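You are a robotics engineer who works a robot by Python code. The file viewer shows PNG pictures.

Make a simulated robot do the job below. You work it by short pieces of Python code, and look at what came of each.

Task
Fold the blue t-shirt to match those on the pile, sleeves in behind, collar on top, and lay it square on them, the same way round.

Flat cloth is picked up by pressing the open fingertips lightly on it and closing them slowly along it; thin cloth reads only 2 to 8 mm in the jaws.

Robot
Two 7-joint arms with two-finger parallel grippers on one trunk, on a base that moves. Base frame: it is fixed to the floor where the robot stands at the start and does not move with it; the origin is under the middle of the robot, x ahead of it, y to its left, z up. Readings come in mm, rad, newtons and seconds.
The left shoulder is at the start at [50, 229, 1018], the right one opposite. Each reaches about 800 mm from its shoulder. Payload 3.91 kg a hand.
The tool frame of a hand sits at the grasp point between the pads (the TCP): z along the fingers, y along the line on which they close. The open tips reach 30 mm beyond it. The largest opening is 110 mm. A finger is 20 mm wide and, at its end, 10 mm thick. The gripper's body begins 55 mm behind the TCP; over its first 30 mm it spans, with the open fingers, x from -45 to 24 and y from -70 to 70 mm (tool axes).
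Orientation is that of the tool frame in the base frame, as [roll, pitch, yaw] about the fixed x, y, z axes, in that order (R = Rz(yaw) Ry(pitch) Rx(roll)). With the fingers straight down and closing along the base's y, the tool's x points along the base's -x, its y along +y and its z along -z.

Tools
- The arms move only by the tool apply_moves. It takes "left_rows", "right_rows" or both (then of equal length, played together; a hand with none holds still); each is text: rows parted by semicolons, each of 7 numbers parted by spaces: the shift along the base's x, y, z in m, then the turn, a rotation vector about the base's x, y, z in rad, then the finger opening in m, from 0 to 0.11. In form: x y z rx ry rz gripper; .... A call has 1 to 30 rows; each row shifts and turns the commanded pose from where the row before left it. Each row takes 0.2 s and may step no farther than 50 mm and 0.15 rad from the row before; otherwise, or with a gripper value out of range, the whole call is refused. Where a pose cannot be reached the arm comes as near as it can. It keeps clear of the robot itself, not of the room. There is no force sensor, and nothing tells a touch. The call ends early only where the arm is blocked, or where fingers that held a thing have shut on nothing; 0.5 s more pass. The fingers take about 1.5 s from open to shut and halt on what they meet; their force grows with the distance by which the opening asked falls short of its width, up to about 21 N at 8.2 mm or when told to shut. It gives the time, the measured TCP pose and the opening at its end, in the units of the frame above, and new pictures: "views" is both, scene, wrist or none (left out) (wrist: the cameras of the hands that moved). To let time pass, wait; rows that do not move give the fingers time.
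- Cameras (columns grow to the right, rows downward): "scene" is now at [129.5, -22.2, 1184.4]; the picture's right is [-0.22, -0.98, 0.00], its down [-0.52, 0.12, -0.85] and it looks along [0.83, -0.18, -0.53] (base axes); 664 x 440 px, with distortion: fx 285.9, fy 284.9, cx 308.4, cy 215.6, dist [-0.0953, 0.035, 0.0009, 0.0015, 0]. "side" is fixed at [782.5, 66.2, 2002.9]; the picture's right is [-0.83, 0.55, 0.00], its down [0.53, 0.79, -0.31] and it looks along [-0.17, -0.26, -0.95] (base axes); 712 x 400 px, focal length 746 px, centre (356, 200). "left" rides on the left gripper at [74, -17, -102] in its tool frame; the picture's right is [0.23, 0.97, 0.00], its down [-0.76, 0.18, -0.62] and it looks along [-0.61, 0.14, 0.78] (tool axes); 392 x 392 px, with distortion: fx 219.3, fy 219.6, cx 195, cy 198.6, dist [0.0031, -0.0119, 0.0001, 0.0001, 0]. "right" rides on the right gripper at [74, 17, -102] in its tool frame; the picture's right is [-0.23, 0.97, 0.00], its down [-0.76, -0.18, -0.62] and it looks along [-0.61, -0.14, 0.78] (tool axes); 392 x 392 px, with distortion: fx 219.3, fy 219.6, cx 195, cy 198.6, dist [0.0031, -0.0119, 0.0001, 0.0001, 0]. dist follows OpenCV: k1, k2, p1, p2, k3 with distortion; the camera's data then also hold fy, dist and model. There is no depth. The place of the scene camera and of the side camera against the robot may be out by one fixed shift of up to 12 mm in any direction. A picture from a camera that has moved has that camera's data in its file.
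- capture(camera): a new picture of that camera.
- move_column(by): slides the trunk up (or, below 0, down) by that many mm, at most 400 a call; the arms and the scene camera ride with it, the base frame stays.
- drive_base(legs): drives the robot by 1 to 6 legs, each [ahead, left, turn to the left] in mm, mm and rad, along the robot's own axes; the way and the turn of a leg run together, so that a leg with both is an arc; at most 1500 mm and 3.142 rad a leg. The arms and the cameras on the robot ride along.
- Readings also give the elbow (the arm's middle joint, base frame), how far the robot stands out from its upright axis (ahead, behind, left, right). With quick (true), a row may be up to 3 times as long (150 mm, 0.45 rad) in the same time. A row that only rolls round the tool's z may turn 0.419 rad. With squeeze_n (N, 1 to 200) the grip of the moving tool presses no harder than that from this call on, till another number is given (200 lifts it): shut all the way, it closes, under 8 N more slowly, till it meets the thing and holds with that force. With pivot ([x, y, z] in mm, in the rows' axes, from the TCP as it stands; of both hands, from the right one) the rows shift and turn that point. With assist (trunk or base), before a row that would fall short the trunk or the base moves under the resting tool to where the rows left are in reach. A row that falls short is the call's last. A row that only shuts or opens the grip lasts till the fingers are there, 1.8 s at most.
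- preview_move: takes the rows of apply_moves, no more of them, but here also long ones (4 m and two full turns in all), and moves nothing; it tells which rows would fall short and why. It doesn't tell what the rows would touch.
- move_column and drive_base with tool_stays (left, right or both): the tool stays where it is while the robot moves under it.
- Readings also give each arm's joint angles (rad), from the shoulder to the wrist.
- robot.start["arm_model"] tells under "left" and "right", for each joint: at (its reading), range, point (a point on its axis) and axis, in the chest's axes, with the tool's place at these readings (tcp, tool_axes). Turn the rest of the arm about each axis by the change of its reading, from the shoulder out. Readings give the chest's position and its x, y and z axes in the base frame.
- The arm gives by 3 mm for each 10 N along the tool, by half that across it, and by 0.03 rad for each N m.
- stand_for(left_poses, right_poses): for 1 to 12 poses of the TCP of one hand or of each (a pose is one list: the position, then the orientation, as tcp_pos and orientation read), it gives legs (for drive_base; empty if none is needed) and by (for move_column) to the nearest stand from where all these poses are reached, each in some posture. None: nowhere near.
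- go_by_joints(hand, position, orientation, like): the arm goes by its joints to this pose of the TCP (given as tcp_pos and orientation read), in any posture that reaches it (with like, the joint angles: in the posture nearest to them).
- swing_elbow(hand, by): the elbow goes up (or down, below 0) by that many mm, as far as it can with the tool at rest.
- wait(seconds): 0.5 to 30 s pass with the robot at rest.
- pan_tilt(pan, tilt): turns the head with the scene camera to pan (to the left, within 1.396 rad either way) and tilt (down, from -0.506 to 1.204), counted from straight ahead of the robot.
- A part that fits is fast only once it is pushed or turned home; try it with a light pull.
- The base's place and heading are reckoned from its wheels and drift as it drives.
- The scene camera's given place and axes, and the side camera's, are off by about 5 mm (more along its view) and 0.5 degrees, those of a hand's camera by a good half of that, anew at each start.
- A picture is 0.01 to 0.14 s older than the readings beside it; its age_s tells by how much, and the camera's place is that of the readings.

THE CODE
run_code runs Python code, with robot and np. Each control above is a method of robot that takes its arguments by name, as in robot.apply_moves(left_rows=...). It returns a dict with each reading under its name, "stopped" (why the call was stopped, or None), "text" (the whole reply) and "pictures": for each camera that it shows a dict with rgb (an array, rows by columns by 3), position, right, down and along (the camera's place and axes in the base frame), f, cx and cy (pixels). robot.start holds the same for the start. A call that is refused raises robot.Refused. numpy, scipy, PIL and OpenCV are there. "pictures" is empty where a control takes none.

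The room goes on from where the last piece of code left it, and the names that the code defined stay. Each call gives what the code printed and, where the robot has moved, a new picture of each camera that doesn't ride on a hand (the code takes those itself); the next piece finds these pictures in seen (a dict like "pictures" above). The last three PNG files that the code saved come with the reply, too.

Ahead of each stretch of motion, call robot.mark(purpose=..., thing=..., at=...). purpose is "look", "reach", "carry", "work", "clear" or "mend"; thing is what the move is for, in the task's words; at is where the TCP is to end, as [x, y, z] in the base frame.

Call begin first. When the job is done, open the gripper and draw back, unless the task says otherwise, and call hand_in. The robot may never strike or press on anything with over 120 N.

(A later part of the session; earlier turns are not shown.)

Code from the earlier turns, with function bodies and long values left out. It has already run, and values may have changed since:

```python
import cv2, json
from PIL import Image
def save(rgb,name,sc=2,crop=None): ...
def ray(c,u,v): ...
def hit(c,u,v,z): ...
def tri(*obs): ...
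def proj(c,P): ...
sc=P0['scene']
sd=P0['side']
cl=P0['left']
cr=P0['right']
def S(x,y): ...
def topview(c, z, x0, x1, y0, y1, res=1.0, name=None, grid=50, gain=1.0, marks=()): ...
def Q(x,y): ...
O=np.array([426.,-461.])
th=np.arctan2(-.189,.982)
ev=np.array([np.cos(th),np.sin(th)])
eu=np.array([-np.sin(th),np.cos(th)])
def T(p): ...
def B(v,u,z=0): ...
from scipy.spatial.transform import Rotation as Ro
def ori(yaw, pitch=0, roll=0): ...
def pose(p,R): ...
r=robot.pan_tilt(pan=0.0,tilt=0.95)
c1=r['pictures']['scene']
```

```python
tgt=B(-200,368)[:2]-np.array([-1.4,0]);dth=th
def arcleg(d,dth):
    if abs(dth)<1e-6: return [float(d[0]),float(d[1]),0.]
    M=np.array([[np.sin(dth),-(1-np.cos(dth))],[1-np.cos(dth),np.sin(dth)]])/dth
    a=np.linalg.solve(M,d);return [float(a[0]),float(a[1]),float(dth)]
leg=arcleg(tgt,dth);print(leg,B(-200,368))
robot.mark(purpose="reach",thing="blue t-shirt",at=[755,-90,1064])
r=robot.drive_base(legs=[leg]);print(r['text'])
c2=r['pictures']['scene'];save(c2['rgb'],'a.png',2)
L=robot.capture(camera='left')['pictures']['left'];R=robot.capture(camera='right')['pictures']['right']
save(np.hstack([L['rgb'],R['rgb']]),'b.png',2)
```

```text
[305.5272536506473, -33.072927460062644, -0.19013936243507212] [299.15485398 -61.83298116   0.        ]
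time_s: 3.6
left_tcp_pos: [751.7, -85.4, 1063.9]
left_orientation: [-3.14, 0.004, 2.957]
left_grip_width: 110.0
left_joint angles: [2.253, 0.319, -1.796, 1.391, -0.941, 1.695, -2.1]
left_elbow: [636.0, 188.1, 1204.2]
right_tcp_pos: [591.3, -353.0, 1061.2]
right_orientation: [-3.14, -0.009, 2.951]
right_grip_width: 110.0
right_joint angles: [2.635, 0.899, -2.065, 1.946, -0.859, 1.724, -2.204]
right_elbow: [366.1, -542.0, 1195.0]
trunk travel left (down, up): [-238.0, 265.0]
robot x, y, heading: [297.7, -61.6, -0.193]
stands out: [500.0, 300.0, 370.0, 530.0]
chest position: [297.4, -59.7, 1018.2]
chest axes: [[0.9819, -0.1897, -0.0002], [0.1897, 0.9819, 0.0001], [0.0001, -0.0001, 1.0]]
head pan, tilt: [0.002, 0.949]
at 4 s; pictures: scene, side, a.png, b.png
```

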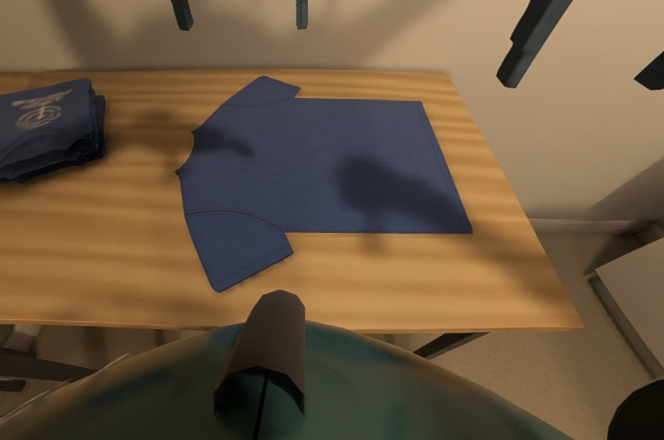

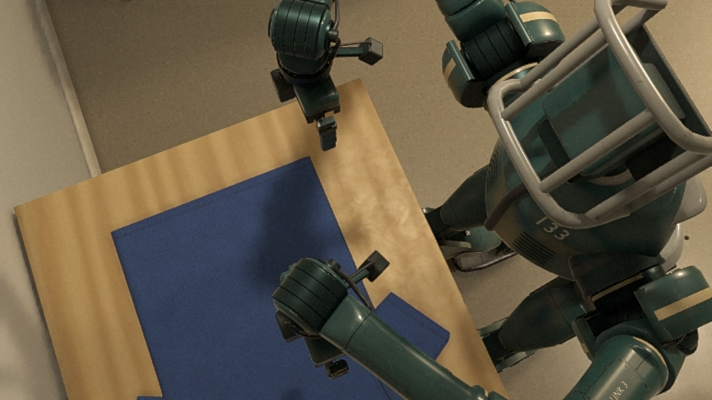

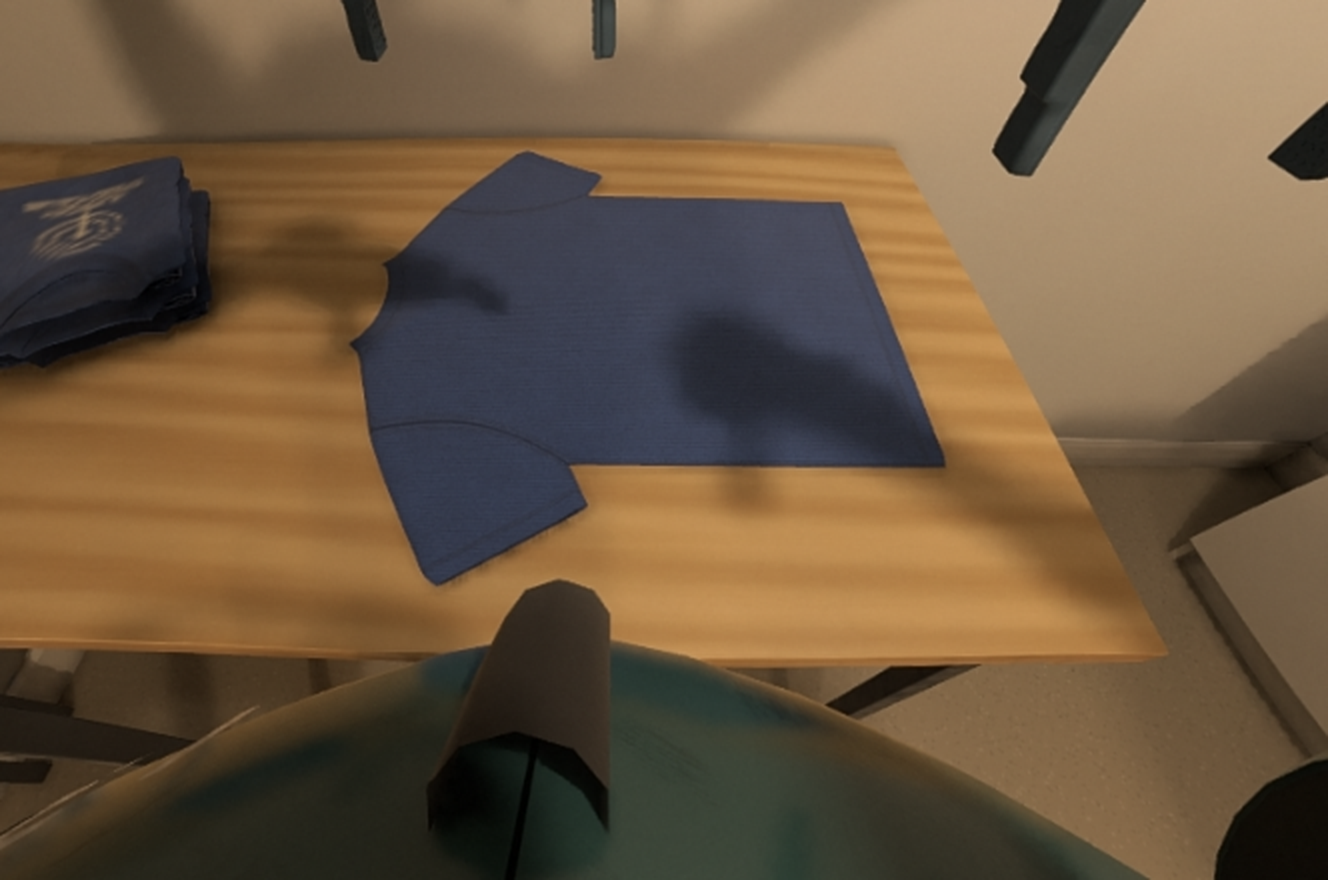

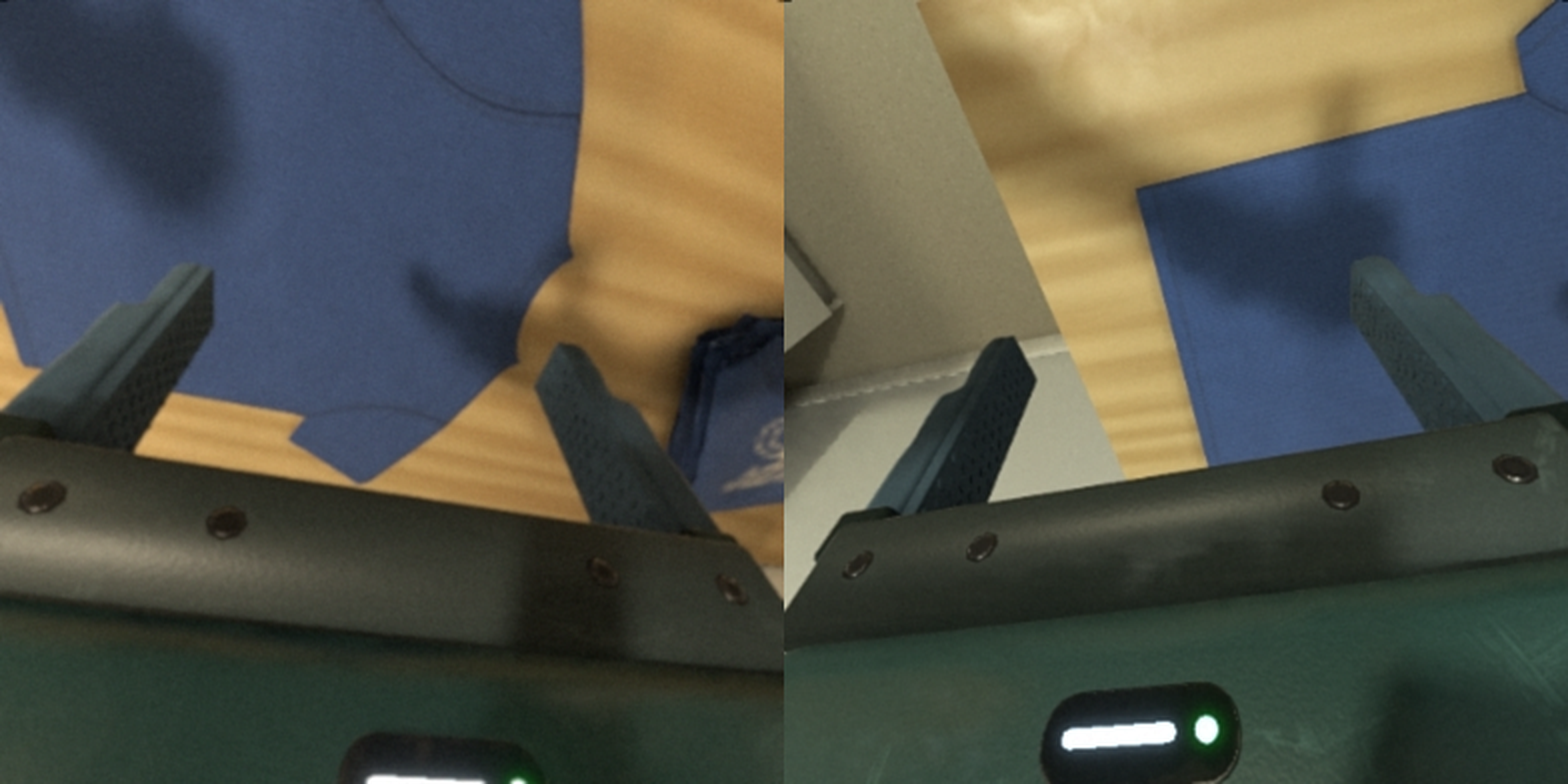

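```python
from scipy.optimize import least_squares
obs2={ # (picture, camera kind, after drive)
 'c2':(c2,'scene',1,dict(hn=(945,465),hf=(843,203),apn=(570,464),sln=(587,507),stn=(436,586),shn=(372,430),nn=(351,345),nf=(384,264),shf=(447,209),stf=(527,151),slf=(601,176),apf=(589,196),tc=(1167,654),tf=(893,147))),
 'c1':(c1,'scene',0,dict(hn=(978,271),hf=(931,117),apn=(702,234),sln=(711,254),stn=(607,279),shn=(563,201),nn=(547,155),nf=(571,115),stf=(682,58),slf=(738,79),apf=(726,92),tc=(1125,394))),
 'sc':(sc,'scene',0,{k:(80+x/2,260+y/2) for k,(x,y) in dict(hn=(1495,452),hf=(1353,193),apn=(992,461),sln=(1015,498),stn=(815,583),shn=(722,432),nn=(690,345),shf=(810,207),stf=(920,143),slf=(1023,168),apf=(1005,192)).items()}),
 'L':(L,'left',1,dict(shn=(582,115),nn=(574,259),nf=(518,364),shf=(447,422),stf=(361,485),slf=(289,438),apf=(304,415),hf=(23,364))),
 'R':(R,'right',1,dict(hn=(353,189),apn=(741,93),sln=(732,38))),
 'cl':(cl,'left',0,dict(stn=(300,292),shn=(331,412),nn=(338,479))),
 'cr':(cr,'right',0,dict(hn=(310,429),apn=(560,421),sln=(554,397),tc=(178,322))),
 'sd':(sd,'side',0,dict(hn=(620,312),hf=(222,465),apn=(750,617),sln=(782,584),stn=(901,668),apf=(324,793),slf=(275,793),tc=(721,156),tf=(28,414)))}
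names=list(obs2['c2'][3]);kinds=['scene','left','right','side']
def corr(c,e,od=None):
    A=np.array([c['right'],c['down'],c['along']],float).T
    U,_,Vt=np.linalg.svd(A);A=U@Vt
    p=np.array(c['position'])+A@e[:3];A=A@Ro.from_rotvec(e[3:6]).as_matrix()
    if od is not None:
        Rz=Ro.from_euler('z',od[2]).as_matrix();p=Rz@p+[od[0],od[1],0];A=Rz@A
    d=dict(c);d.update(position=p,right=A[:,0],down=A[:,1],along=A[:,2]);return d
def unpack(x):
    E={k:x[6*i:6*i+6] for i,k in enumerate(kinds)};od=x[24:27];z=x[27]
    P={n:np.r_[x[28+2*i:30+2*i],z-(3 if n in('tc','tf') else 0)] for i,n in enumerate(names)};return E,od,z,P
def res(x):
    E,od,z,P=unpack(x);o=[]
    for k,(c,kind,aft,pts) in obs2.items():
        cc=corr(c,E[kind],None if aft else od)
        for n,p in pts.items(): o+=list((proj(cc,P[n])-(np.array(p)/2-.5))/.6)
    for k in kinds:
        sp,sr=(7,.007) if k in('scene','side') else (3,.005)
        o+=list(E[k][:3]/sp)+list(E[k][3:]/sr)
    o+=list(od/np.array([4,4,.006]));return np.array(o)
x0=np.r_[np.zeros(27),777,np.concatenate([hit(c2,*(np.array(obs2['c2'][3][n])/2-.5),777)[:2] for n in names])]
f=least_squares(res,x0,x_scale='jac');E,od,z0,PP=unpack(f.x)
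cov=np.linalg.inv(f.jac.T@f.jac);print('z',z0,cov[27,27]**.5,'rms',np.sqrt(np.mean(f.fun**2)),od)
for k in E: print(k,E[k][:3].round(1),E[k][3:].round(4))
for n in names: print(n,PP[n].round(1),T(PP[n]))
```

```text
z 784.1602165959567 3.2486314643106513 rms 0.6907288753981828 [ 1.12106326  1.99707288 -0.00267702]
scene [ 6.1 -7.1  0.1] [-0.0022  0.0087 -0.006 ]
left [ 1.8 -4.1  1.5] [0.005  0.0023 0.0006]
right [-0.5  1.5 -2.6] [-0.0042  0.0061  0.0002]
side [-1.7 -0.6 -4.5] [ 0.0022 -0.0038  0.0008]
hn [ 589.4 -386.7  784.2] [146.4 103.8]
hf [ 944.2 -458.7  784.2] [508.5 100.2]
apn [644.4 -99.7 784.2] [146.2 396.1]
sln [ 607.  -106.5  784.2] [110.7 382.3]
stn [565.5   2.9 784.2] [ 49.3 481.9]
shn [704.3  52.7 784.2] [176.2 557. ]
nn [809.5  78.5 784.2] [274.6 602.3]
nf [921.1  54.8 784.2] [388.7 600.1]
shf [1005.9   -9.1  784.2] [484.1 553.3]
stf [1119.6 -110.1  784.2] [614.8 475.7]
slf [1038.3 -192.6  784.2] [550.6 379.3]
apf [1003.7 -171.2  784.2] [512.5 393.7]
tc [ 427.3 -465.   781.2] [ 2.  -3.7]
tf [1063.8 -591.9  781.2] [651.  -8.]
at 4 s; pictures: none, as the robot has not moved
```

```python
def bright(rgb,g=2.0): return np.clip(255*(rgb/255.*g)**.8,0,255).astype(np.uint8)
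save(bright(c2['rgb']),'a.png',9,(0,65,125,195))
save(bright(L['rgb']),'b.png',8,(312,140,392,270))
save(bright(c1['rgb']),'c.png',10,(130,0,240,85))
```

```text
at 4 s; pictures: a.png, b.png, c.png
```

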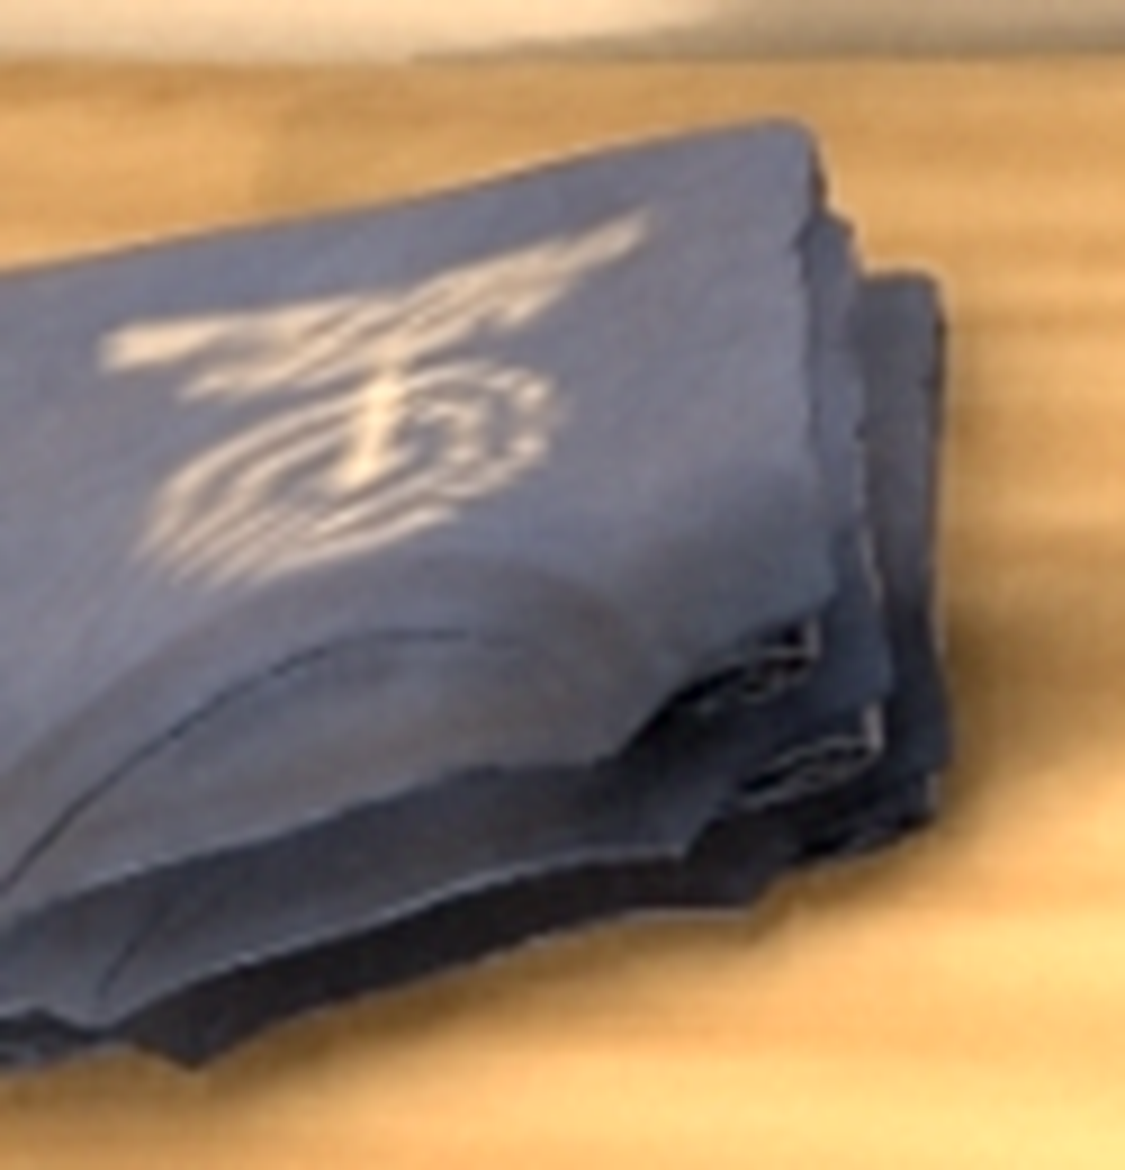

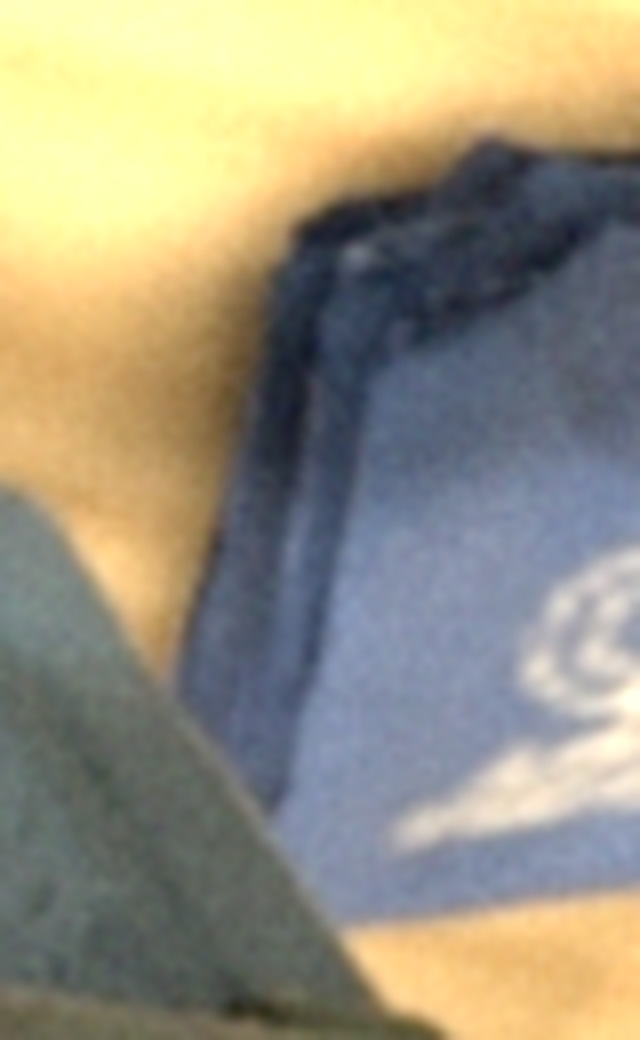

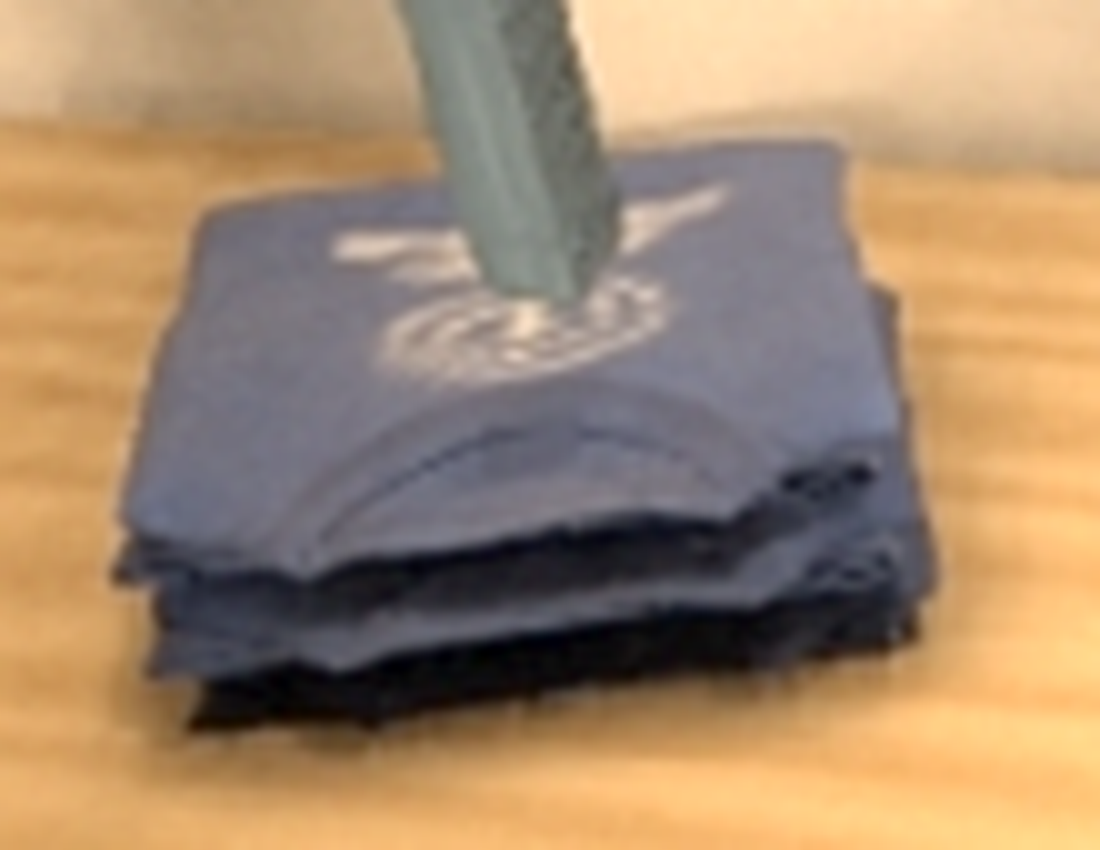

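```python
C2=corr(c2,E['scene']);C1=corr(c1,E['scene'],od);C0=corr(sc,E['scene'],od);LL=corr(L,E['left'])
a=lambda x,y:(C2,(x+.5)/9-.5,65+(y+.5)/9-.5)
b=lambda x,y:(LL,312+(x+.5)/8-.5,140+(y+.5)/8-.5)
c=lambda x,y:(C1,130+(x+.5)/10-.5,(y+.5)/10-.5)
q=lambda x,y:(C0,60+(x+.5)/8-.5,150+(y+.5)/8-.5)
for n,o in dict(wingR=[a(655,212),b(388,848),c(735,183),q(662,157)],wingL=[a(100,350),c(330,250)],neckR=[a(615,757),b(618,222),c(728,520),q(650,402)],shR=[a(835,595),b(372,365),c(900,435),q(790,325)],
   farR=[a(805,120),c(848,143),q(748,115)],neck3R=[a(745,910),b(490,138)],neck3L=[a(195,1068),c(370,728)],neck2L=[a(100,1030),c(345,672),q(335,541)],bot=[a(935,820),b(295,228),c(918,640),q(808,462)]).items():
    X,e=tri(*o);print(n,X,T(X),e)
for z in (820,830,840):
    print(z,{n:T(hit(*o,z)) for n,o in dict(shL=c(115,520),neckL=c(305,582),neckR=c(728,520),shR=c(900,435),farR=c(848,143),farL=c(205,212)).items()})
```

```text
wingR [1043.9  297.8  842.8] [463.4 861.9] [np.float64(1.1), np.float64(0.9), np.float64(1.0), np.float64(1.4)]
wingL [1018.2  411.   836.9] [416.7 968.2] [np.float64(0.5), np.float64(0.5)]
neckR [852.8 256.7 830.8] [283.5 785.4] [np.float64(2.6), np.float64(1.2), np.float64(0.7), np.float64(1.1)]
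shR [889.2 218.8 835.8] [326.4 755.1] [np.float64(1.6), np.float64(1.1), np.float64(1.0), np.float64(0.5)]
farR [1086.7  275.   840. ] [509.7 847.6] [np.float64(0.8), np.float64(1.9), np.float64(1.3)]
neck3R [852.1 253.6 791.8] [283.4 782.3] [np.float64(0.4), np.float64(0.4)]
neck3L [829.7 356.5 789.5] [241.9 879.1] [np.float64(0.3), np.float64(0.3)]
neck2L [819.4 352.7 809.9] [232.5 873.4] [np.float64(0.5), np.float64(0.3), np.float64(0.2)]
bot [881.3 224.2 785.5] [317.6 758.9] [np.float64(0.6), np.float64(0.4), np.float64(0.7), np.float64(0.9)]
820 {'shL': array([282.1, 963.8]), 'neckL': array([256.4, 893.3]), 'neckR': array([304.4, 798. ]), 'shR': array([359.6, 772.7]), 'farR': array([563.7, 873.5]), 'farL': array([ 481.6, 1053.9])}
830 {'shL': array([261.9, 946.5]), 'neckL': array([237. , 878.2]), 'neckR': array([283.5, 785.7]), 'shR': array([337.1, 761.2]), 'farR': array([535. , 858.9]), 'farL': array([ 455.4, 1033.9])}
840 {'shL': array([241.7, 929.2]), 'neckL': array([217.6, 863. ]), 'neckR': array([262.7, 773.4]), 'shR': array([314.6, 749.7]), 'farR': array([506.4, 844.4]), 'farL': array([ 429.2, 1013.9])}
at 4 s; pictures: none, as the robot has not moved
```

```python
from scipy.spatial.transform import Slerp
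from scipy.interpolate import PchipInterpolator
ZT=781.
cmd={h:dict(p=np.array(r[h+'_tcp_pos'],float),R=Ro.from_euler('xyz',r[h+'_orientation']),g=110.) for h in('left','right')}
def O_(yaw=0,pitch=0,roll=0): return ori(th+yaw,pitch,roll)
def tipoff(Rr):
    # vector from the TCP to the lowest edge of the finger ends
    M=Rr.as_matrix();sx=-M[2,0]
    k=np.clip(sx/0.15,-1,1)
    return 30*M[:,2]+10*k*M[:,0]
def W(v,u,h,yaw=0,pitch=0,g=0,roll=0):
    Rr=O_(yaw,pitch,roll);return dict(p=B(v,u,ZT+h)-tipoff(Rr),R=Rr,g=g)
def path(h,wps,ns,start=None,ease=True):
    # smooth path through waypoints, ns rows for each stretch
    st=start or cmd[h];pts=[st]+wps;t=np.r_[0,np.cumsum(ns)];N=t[-1]
    tt=np.arange(1,N+1).astype(float)
    P=np.array([w['p'] for w in pts])
    P=PchipInterpolator(t,P)(tt) if len(pts)>2 else np.array([np.interp(tt,t,P[:,i]) for i in range(3)]).T
    Rs=Slerp(t,Ro.concatenate([w['R'] for w in pts]))(tt);G=np.interp(tt,t,[w['g'] for w in pts])
    return [dict(p=P[i],R=Rs[i],g=G[i]) for i in range(N)]
def rows(h,seq,start=None):
    pr=start or cmd[h];o=[]
    for w in seq:
        d=(w['p']-pr['p'])/1000;rv=(w['R']*pr['R'].inv()).as_rotvec()
        o.append(' '.join('%.5f'%x for x in [*d,*rv,max(0,min(110,w['g']))/1000]));pr=w
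    return ';'.join(o)
def steps(h,seq):
    pr=cmd[h];a=b=0
    for w in seq:
        a=max(a,np.linalg.norm(w['p']-pr['p']));b=max(b,(w['R']*pr['R'].inv()).magnitude());pr=w
    return round(a,1),round(b,3)
def prev(**k):
    print({h:steps(h,q) for h,q in k.items()})
    rr=robot.preview_move(**{h+'_rows':rows(h,q) for h,q in k.items()});print(rr['text']);return rr
def tipT(p,Rr):
    q=np.array(p)+tipoff(Rr);return np.r_[T(q),round(q[2]-ZT,1)]
def report(rr):
    print('t',rr['time_s'],'stopped',rr['stopped'],'chest',rr['chest position'])
    for h in('left','right'):
        p=np.array(rr[h+'_tcp_pos']);Rr=Ro.from_euler('xyz',rr[h+'_orientation'])
        print(h,'tip',tipT(p,Rr),'err',(p-cmd[h]['p']).round(1),'rot err',round((Rr*cmd[h]['R'].inv()).magnitude(),3),'grip',rr[h+'_grip_width'],'q',rr[h+'_joint angles'],'elbow',rr[h+'_elbow'])
def go(purpose,thing,opts={},**k):
    global last
    hh=list(k)[0];robot.mark(purpose=purpose,thing=thing,at=[float(x) for x in k[hh][-1]['p']])
    last=robot.apply_moves(**{h+'_rows':rows(h,q) for h,q in k.items()},**opts)
    for h,q in k.items(): cmd[h]=dict(q[-1])
    report(last)
    if last['stopped']: print(last['text'])
    return last
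def cams(name='h.png',sc_=2):
    global cL,cR
    cL=robot.capture(camera='left')['pictures']['left'];cR=robot.capture(camera='right')['pictures']['right']
    save(np.hstack([cL['rgb'],cR['rgb']]),name,sc_)
sl=path('left',[W(480,455,110,-.12,.6,55),W(572,462,25,-.15,.8,42)],[7,4])
sr=path('right',[W(400,136,110,0,.45,55),W(497,136,25,0,.6,42)],[7,4])
prev(left=sl+[W(572,462,-5,-.15,.8,42)],right=sr+[W(497,136,-5,0,.6,42)]);
```

```text
{'left': (np.float64(42.4), 0.087), 'right': (np.float64(47.5), 0.066)}
every row is in reach
at 4 s; pictures: scene, side
```

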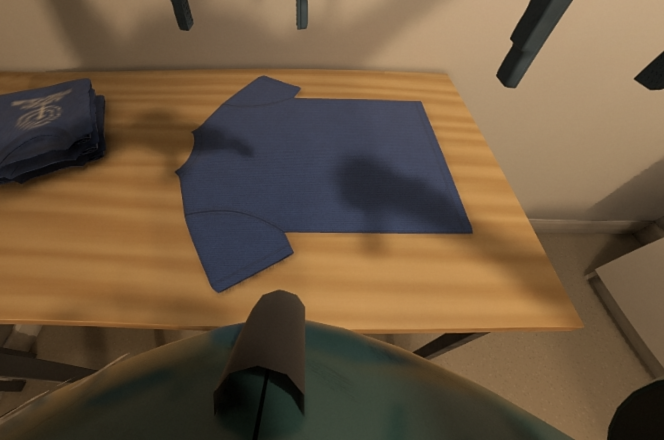

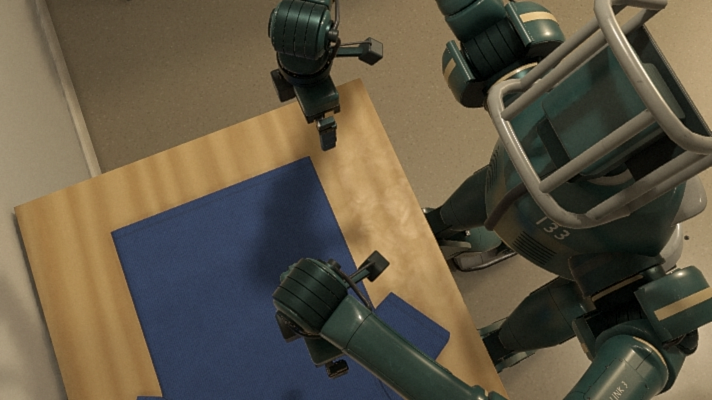

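```python
for pl,pr_ in [(.72,.5),(.65,.4),(.58,.3)]:
    sl=path('left',[W(480,455,110,-.12,pl*.75,55),W(572,462,25,-.15,pl,42)],[7,4])
    sr=path('right',[W(400,136,110,0,pr_*.75,55),W(497,136,25,0,pr_,42)],[7,4])
    prev(left=sl+[W(572,462,-5,-.15,pl,42)],right=sr+[W(497,136,-5,0,pr_,42)]);
```

```text
{'left': (np.float64(42.7), 0.079), 'right': (np.float64(47.9), 0.055)}
every row is in reach
{'left': (np.float64(43.0), 0.071), 'right': (np.float64(48.3), 0.044)}
left hand would fall short: row 12 (row 12: joint 7 at its end (1 is at the shoulder); short by 10.0 mm and 0.0 rad; the last pose is in reach with the trunk moved by -50.0 mm; with assist the robot looks for a place from which the rows are in reach)
{'left': (np.float64(43.2), 0.064), 'right': (np.float64(48.7), 0.033)}
left hand would fall short: row 11 (row 11: joint 7 at its end (1 is at the shoulder); short by 29.0 mm and 0.035 rad; no clear posture reaches the last pose from here; it does with the base 100.0 mm ahead and 0.0 to the left; with assist the robot looks for a place from which the rows are in reach)
at 4 s; pictures: scene, side
```

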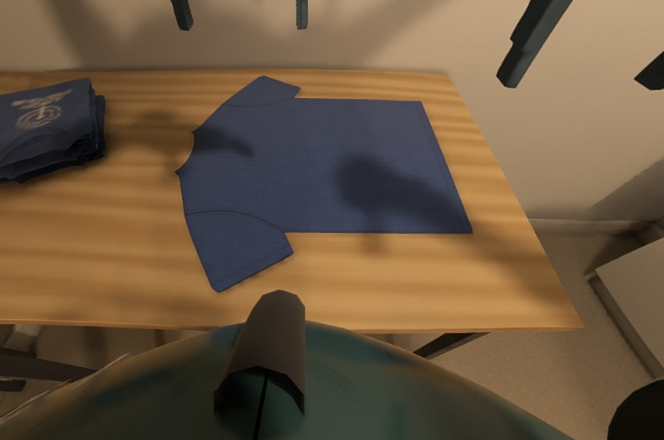

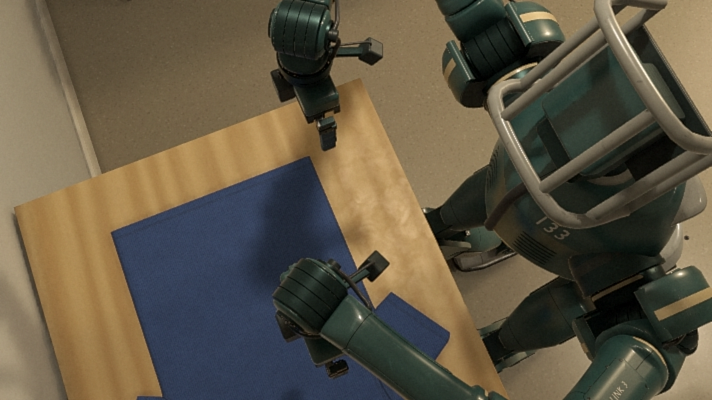

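```python
def OR(yaw,pitch,roll,spin):
    return Ro.from_euler('z',th+yaw)*Ro.from_euler('y',-pitch)*Ro.from_euler('x',roll)*Ro.from_euler('z',spin)*Ro.from_matrix(np.diag([-1.,1,-1]))
def mk(a):
    v,u,h,yaw,pitch,roll,spin,g=a;Rr=OR(yaw,pitch,roll,spin)
    return dict(p=B(v,u,ZT+h)-tipoff(Rr),R=Rr,g=g,a=np.array(a,float))
KEYS=['v','u','h','yaw','pitch','roll','spin','g']
def path(h,wps,ns,start=None):
    a=(start or cmd[h])['a'].copy();A=[a.copy()]
    for w in wps:
        for k,x in w.items(): a[KEYS.index(k)]=x
        A.append(a.copy())
    A=np.array(A);t=np.r_[0,np.cumsum(ns)];tt=np.arange(1,t[-1]+1.)
    X=PchipInterpolator(t,A)(tt) if len(A)>2 else np.array([np.interp(tt,t,A[:,i]) for i in range(8)]).T
    return [mk(x) for x in X]
for h in cmd: cmd[h]['a']=np.r_[tipT(cmd[h]['p'],cmd[h]['R']),0,0,0,0,110.];print(cmd[h]['a'])
pi=np.pi
sl=path('left',[dict(v=440,u=452,h=150,yaw=-.09,pitch=.42,spin=pi*14/24,g=70),dict(v=572,u=462,h=25,yaw=-.15,pitch=.72,spin=pi,g=42)],[14,10])
sr=path('right',[dict(v=360,u=136,h=150,pitch=.26,spin=-pi*14/24,g=70),dict(v=497,u=136,h=25,pitch=.45,spin=-pi,g=42)],[14,10])
prev(left=sl+path('left',[dict(h=-5)],[1],sl[-1]),right=sr+path('right',[dict(h=-5)],[1],sr[-1]));
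```

```text
[248.7 430.3 252.9   0.    0.    0.    0.  110. ]
[142.2 137.2 250.2   0.    0.    0.    0.  110. ]
{'left': (np.float64(30.0), 0.13), 'right': (np.float64(30.0), 0.133)}
every row is in reach
at 4 s; pictures: scene, side
```

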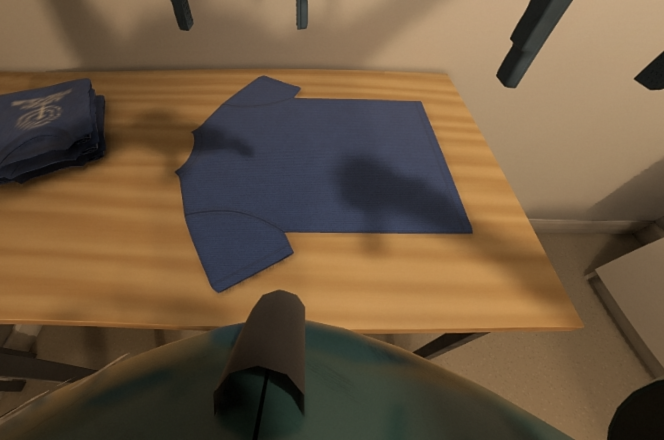

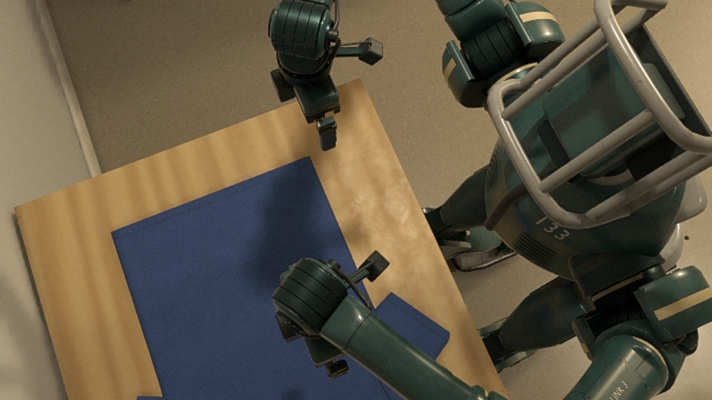

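```python
go('reach','far sleeve and hem corner of the blue t-shirt',left=sl,right=sr);cams()
```

```text
t 9.0 stopped None chest [297.9, -59.7, 1019.2]
left tip [573.1 462.   25. ] err [ 1.1 -0.2 -0. ] rot err 0.002 grip 41.8 q [1.639, 0.009, -2.161, 0.497, -1.285, 0.677, 0.412] elbow [692.1, 83.0, 1029.0]
right tip [496.5 135.8  25.1] err [-0.5 -0.1  0.1] rot err 0.001 grip 41.8 q [1.812, 0.396, -2.185, 0.941, -1.292, 0.899, 0.506] elbow [564.9, -451.0, 1078.0]
at 9 s; pictures: scene, side, h.png
```

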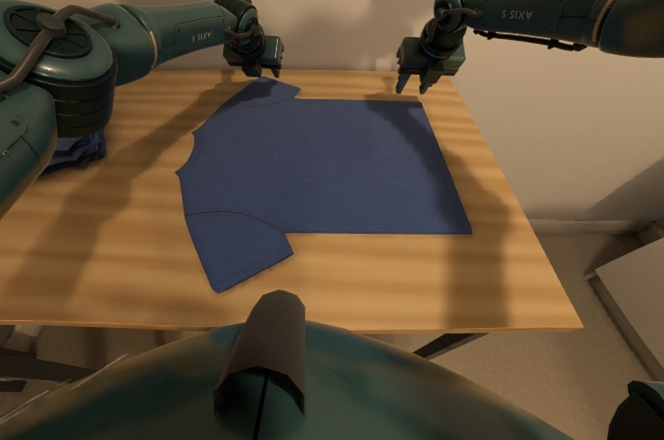

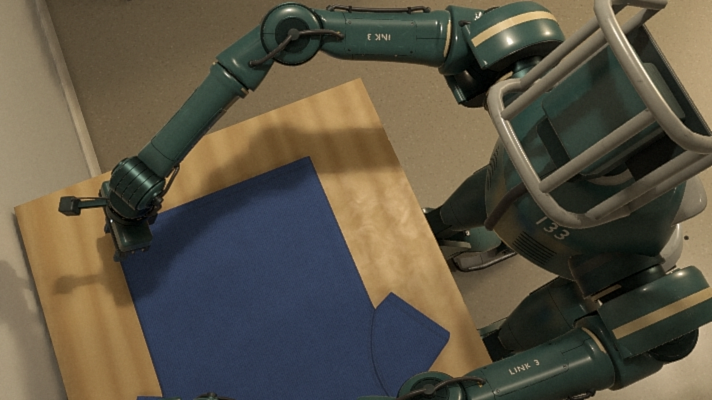

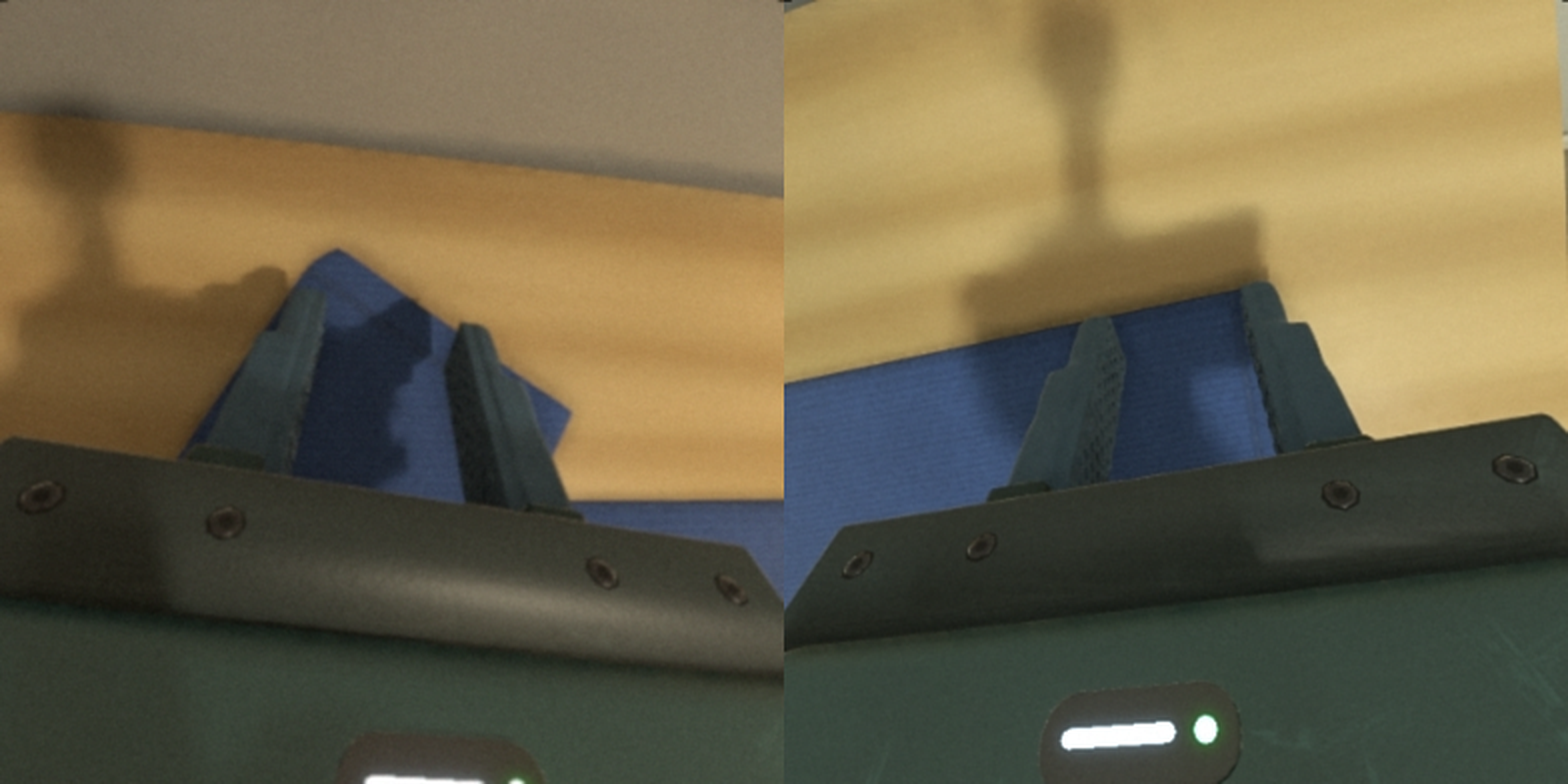

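```python
def fingerpts(rr,h):
    p=np.array(rr[h+'_tcp_pos']);M=Ro.from_euler('xyz',rr[h+'_orientation']).as_matrix();g=rr[h+'_grip_width']/2
    return [np.array([p+M@[x,sg*y,30] for x,y in[(-10,g),(10,g),(10,g+10),(-10,g+10)]]) for sg in(-1,1)]
def draw(c,rr,h,drop=None,scl=3,gain=1.3):
    im=cv2.resize(bright(c['rgb'],gain),None,fx=scl,fy=scl,interpolation=cv2.INTER_CUBIC)
    for F in fingerpts(rr,h):
        cv2.polylines(im,[((proj(c,F)+.5)*scl).astype(np.int32)],True,(255,0,0),1)
        if drop is not None: cv2.polylines(im,[((proj(c,F-[0,0,drop])+.5)*scl).astype(np.int32)],True,(0,255,0),1)
    return im
Image.fromarray(np.hstack([draw(cL,last,'left',25)[250:900,200:1000],draw(cR,last,'right',25)[250:900,200:1000]])).save('a.png')
for z in (775,780,785,790):
    print(z,[T(hit(cL,x/2-.5,y/2-.5,z)) for x,y in[(337,247),(573,411),(700,501),(400,155)]],[T(hit(cR,(x-784)/2-.5,y/2-.5,z)) for x,y in[(1243,289),(800,379),(1555,50)]])
```

```text
775 [array([622.5, 478.5]), array([555.4, 369.6]), array([514.2, 303.8]), array([665.6, 452.3])] [array([514.1, 108.4]), array([516.2, 320. ]), array([572.4, -11.2])]
780 [array([620.6, 478.6]), array([555.3, 372.6]), array([515.2, 308.6]), array([662.5, 453.1])] [array([514.1, 108.7]), array([516.1, 314.5]), array([570.8,  -7.8])]
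785 [array([618.7, 478.7]), array([555.2, 375.6]), array([516.2, 313.4]), array([659.4, 453.9])] [array([514.1, 108.9]), array([516. , 309.1]), array([569.3,  -4.3])]
790 [array([616.8, 478.8]), array([555.1, 378.7]), array([517.2, 318.2]), array([656.4, 454.7])] [array([514.1, 109.2]), array([516. , 303.7]), array([567.7,  -0.8])]
at 9 s; pictures: a.png
```

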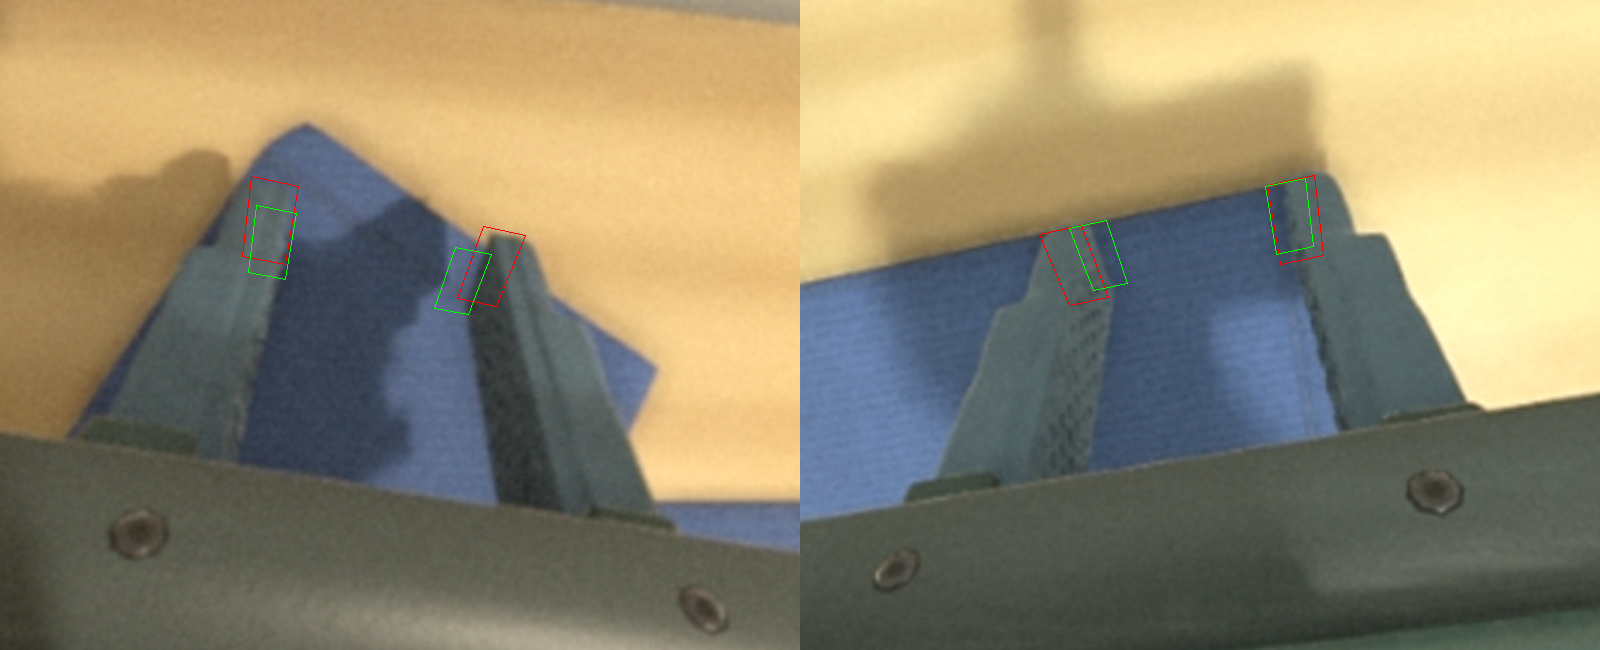

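```python
go('reach','far sleeve and hem corner of the blue t-shirt',left=path('left',[dict(v=576,u=463,h=6)],[3]),right=path('right',[dict(v=500,u=143,h=6)],[3]));cams()
```

```text
t 10.0 stopped None chest [297.8, -59.6, 1019.2]
left tip [576.3 463.1   6.3] err [0.2 0.1 0.3] rot err 0.003 grip 41.8 q [1.578, -0.023, -2.14, 0.407, -1.272, 0.667, 0.351] elbow [690.1, 74.2, 1011.0]
right tip [500.3 143.2   6.3] err [0.3 0.1 0.3] rot err 0.004 grip 41.8 q [1.77, 0.368, -2.183, 0.906, -1.299, 0.874, 0.51] elbow [571.1, -443.9, 1065.9]
at 10 s; pictures: scene, side, h.png
```

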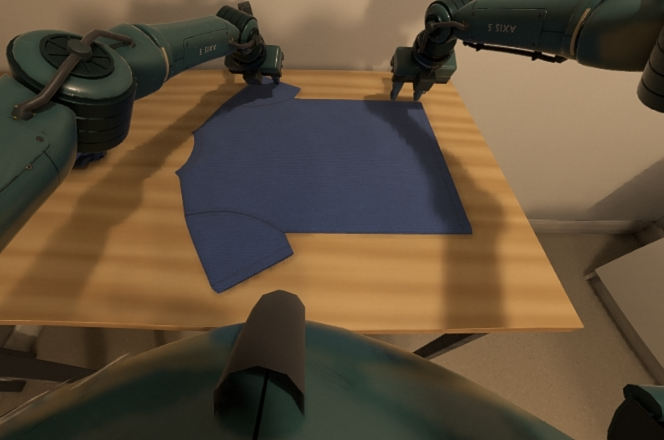

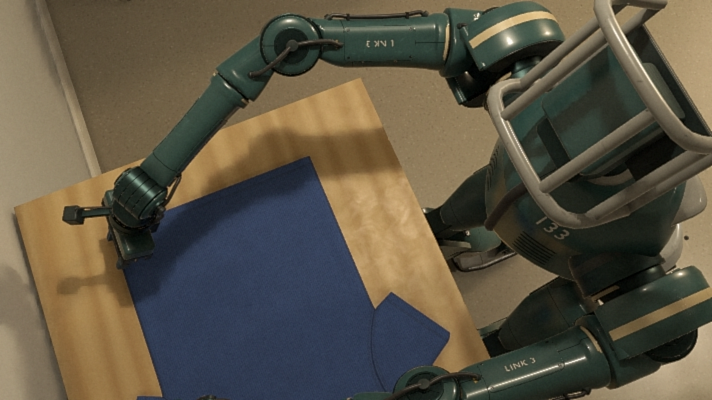

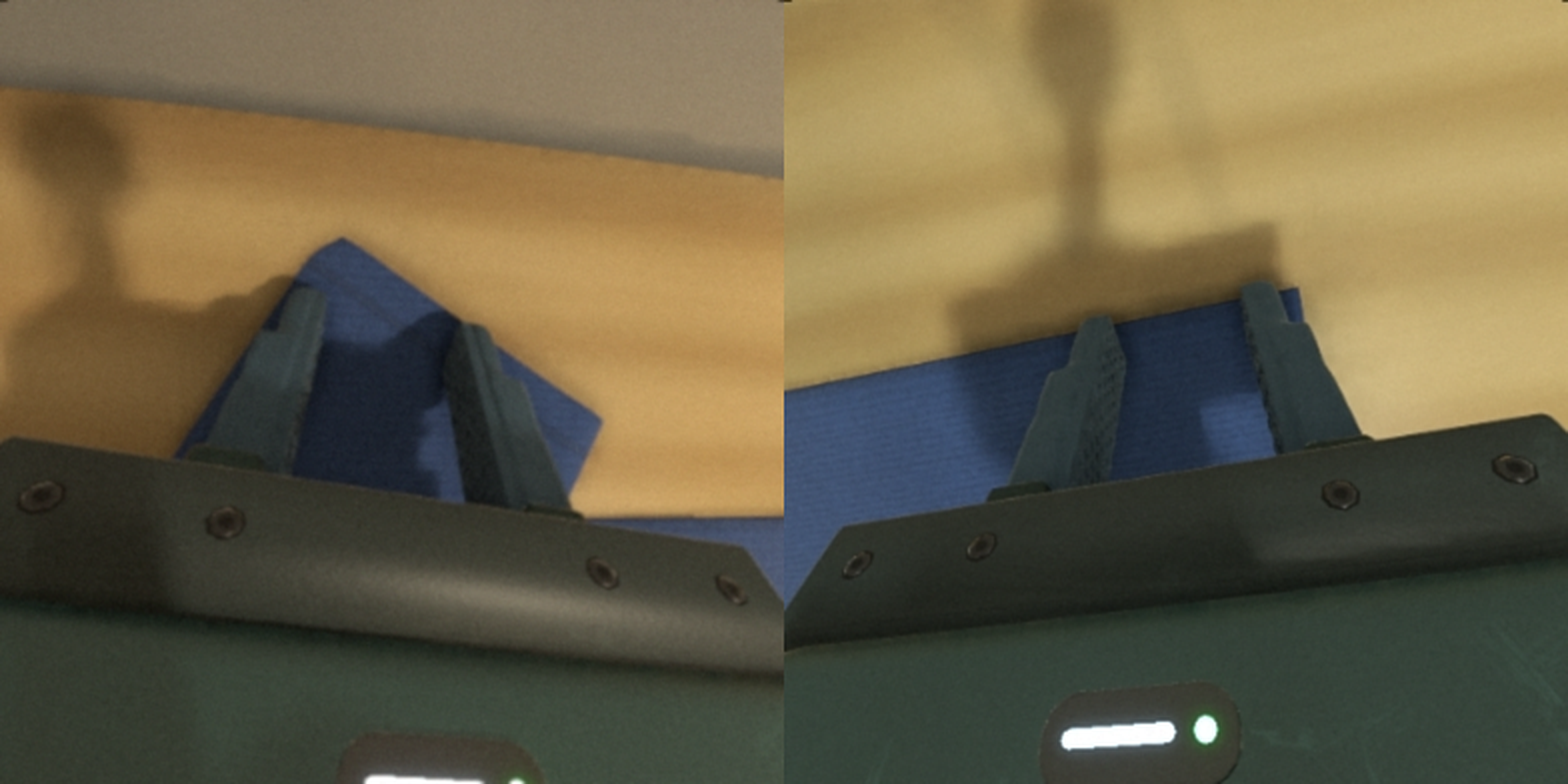

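```python
pL,pR=cL,cR
go('reach','far sleeve and hem corner of the blue t-shirt',left=path('left',[dict(h=0)],[2]),right=path('right',[dict(h=0)],[2]));cams()
```

```text
t 10.7 stopped None chest [297.4, -59.5, 1019.3]
left tip [577.3 463.3   2.5] err [1.2 0.  2.5] rot err 0.004 grip 41.8 q [1.56, -0.037, -2.131, 0.37, -1.267, 0.667, 0.328] elbow [687.9, 69.2, 1005.0]
right tip [499.9 142.7   0.8] err [-0.2 -0.3  0.8] rot err 0.004 grip 41.8 q [1.759, 0.368, -2.185, 0.904, -1.302, 0.866, 0.513] elbow [571.9, -444.1, 1063.0]
at 11 s; pictures: scene, side, h.png
```

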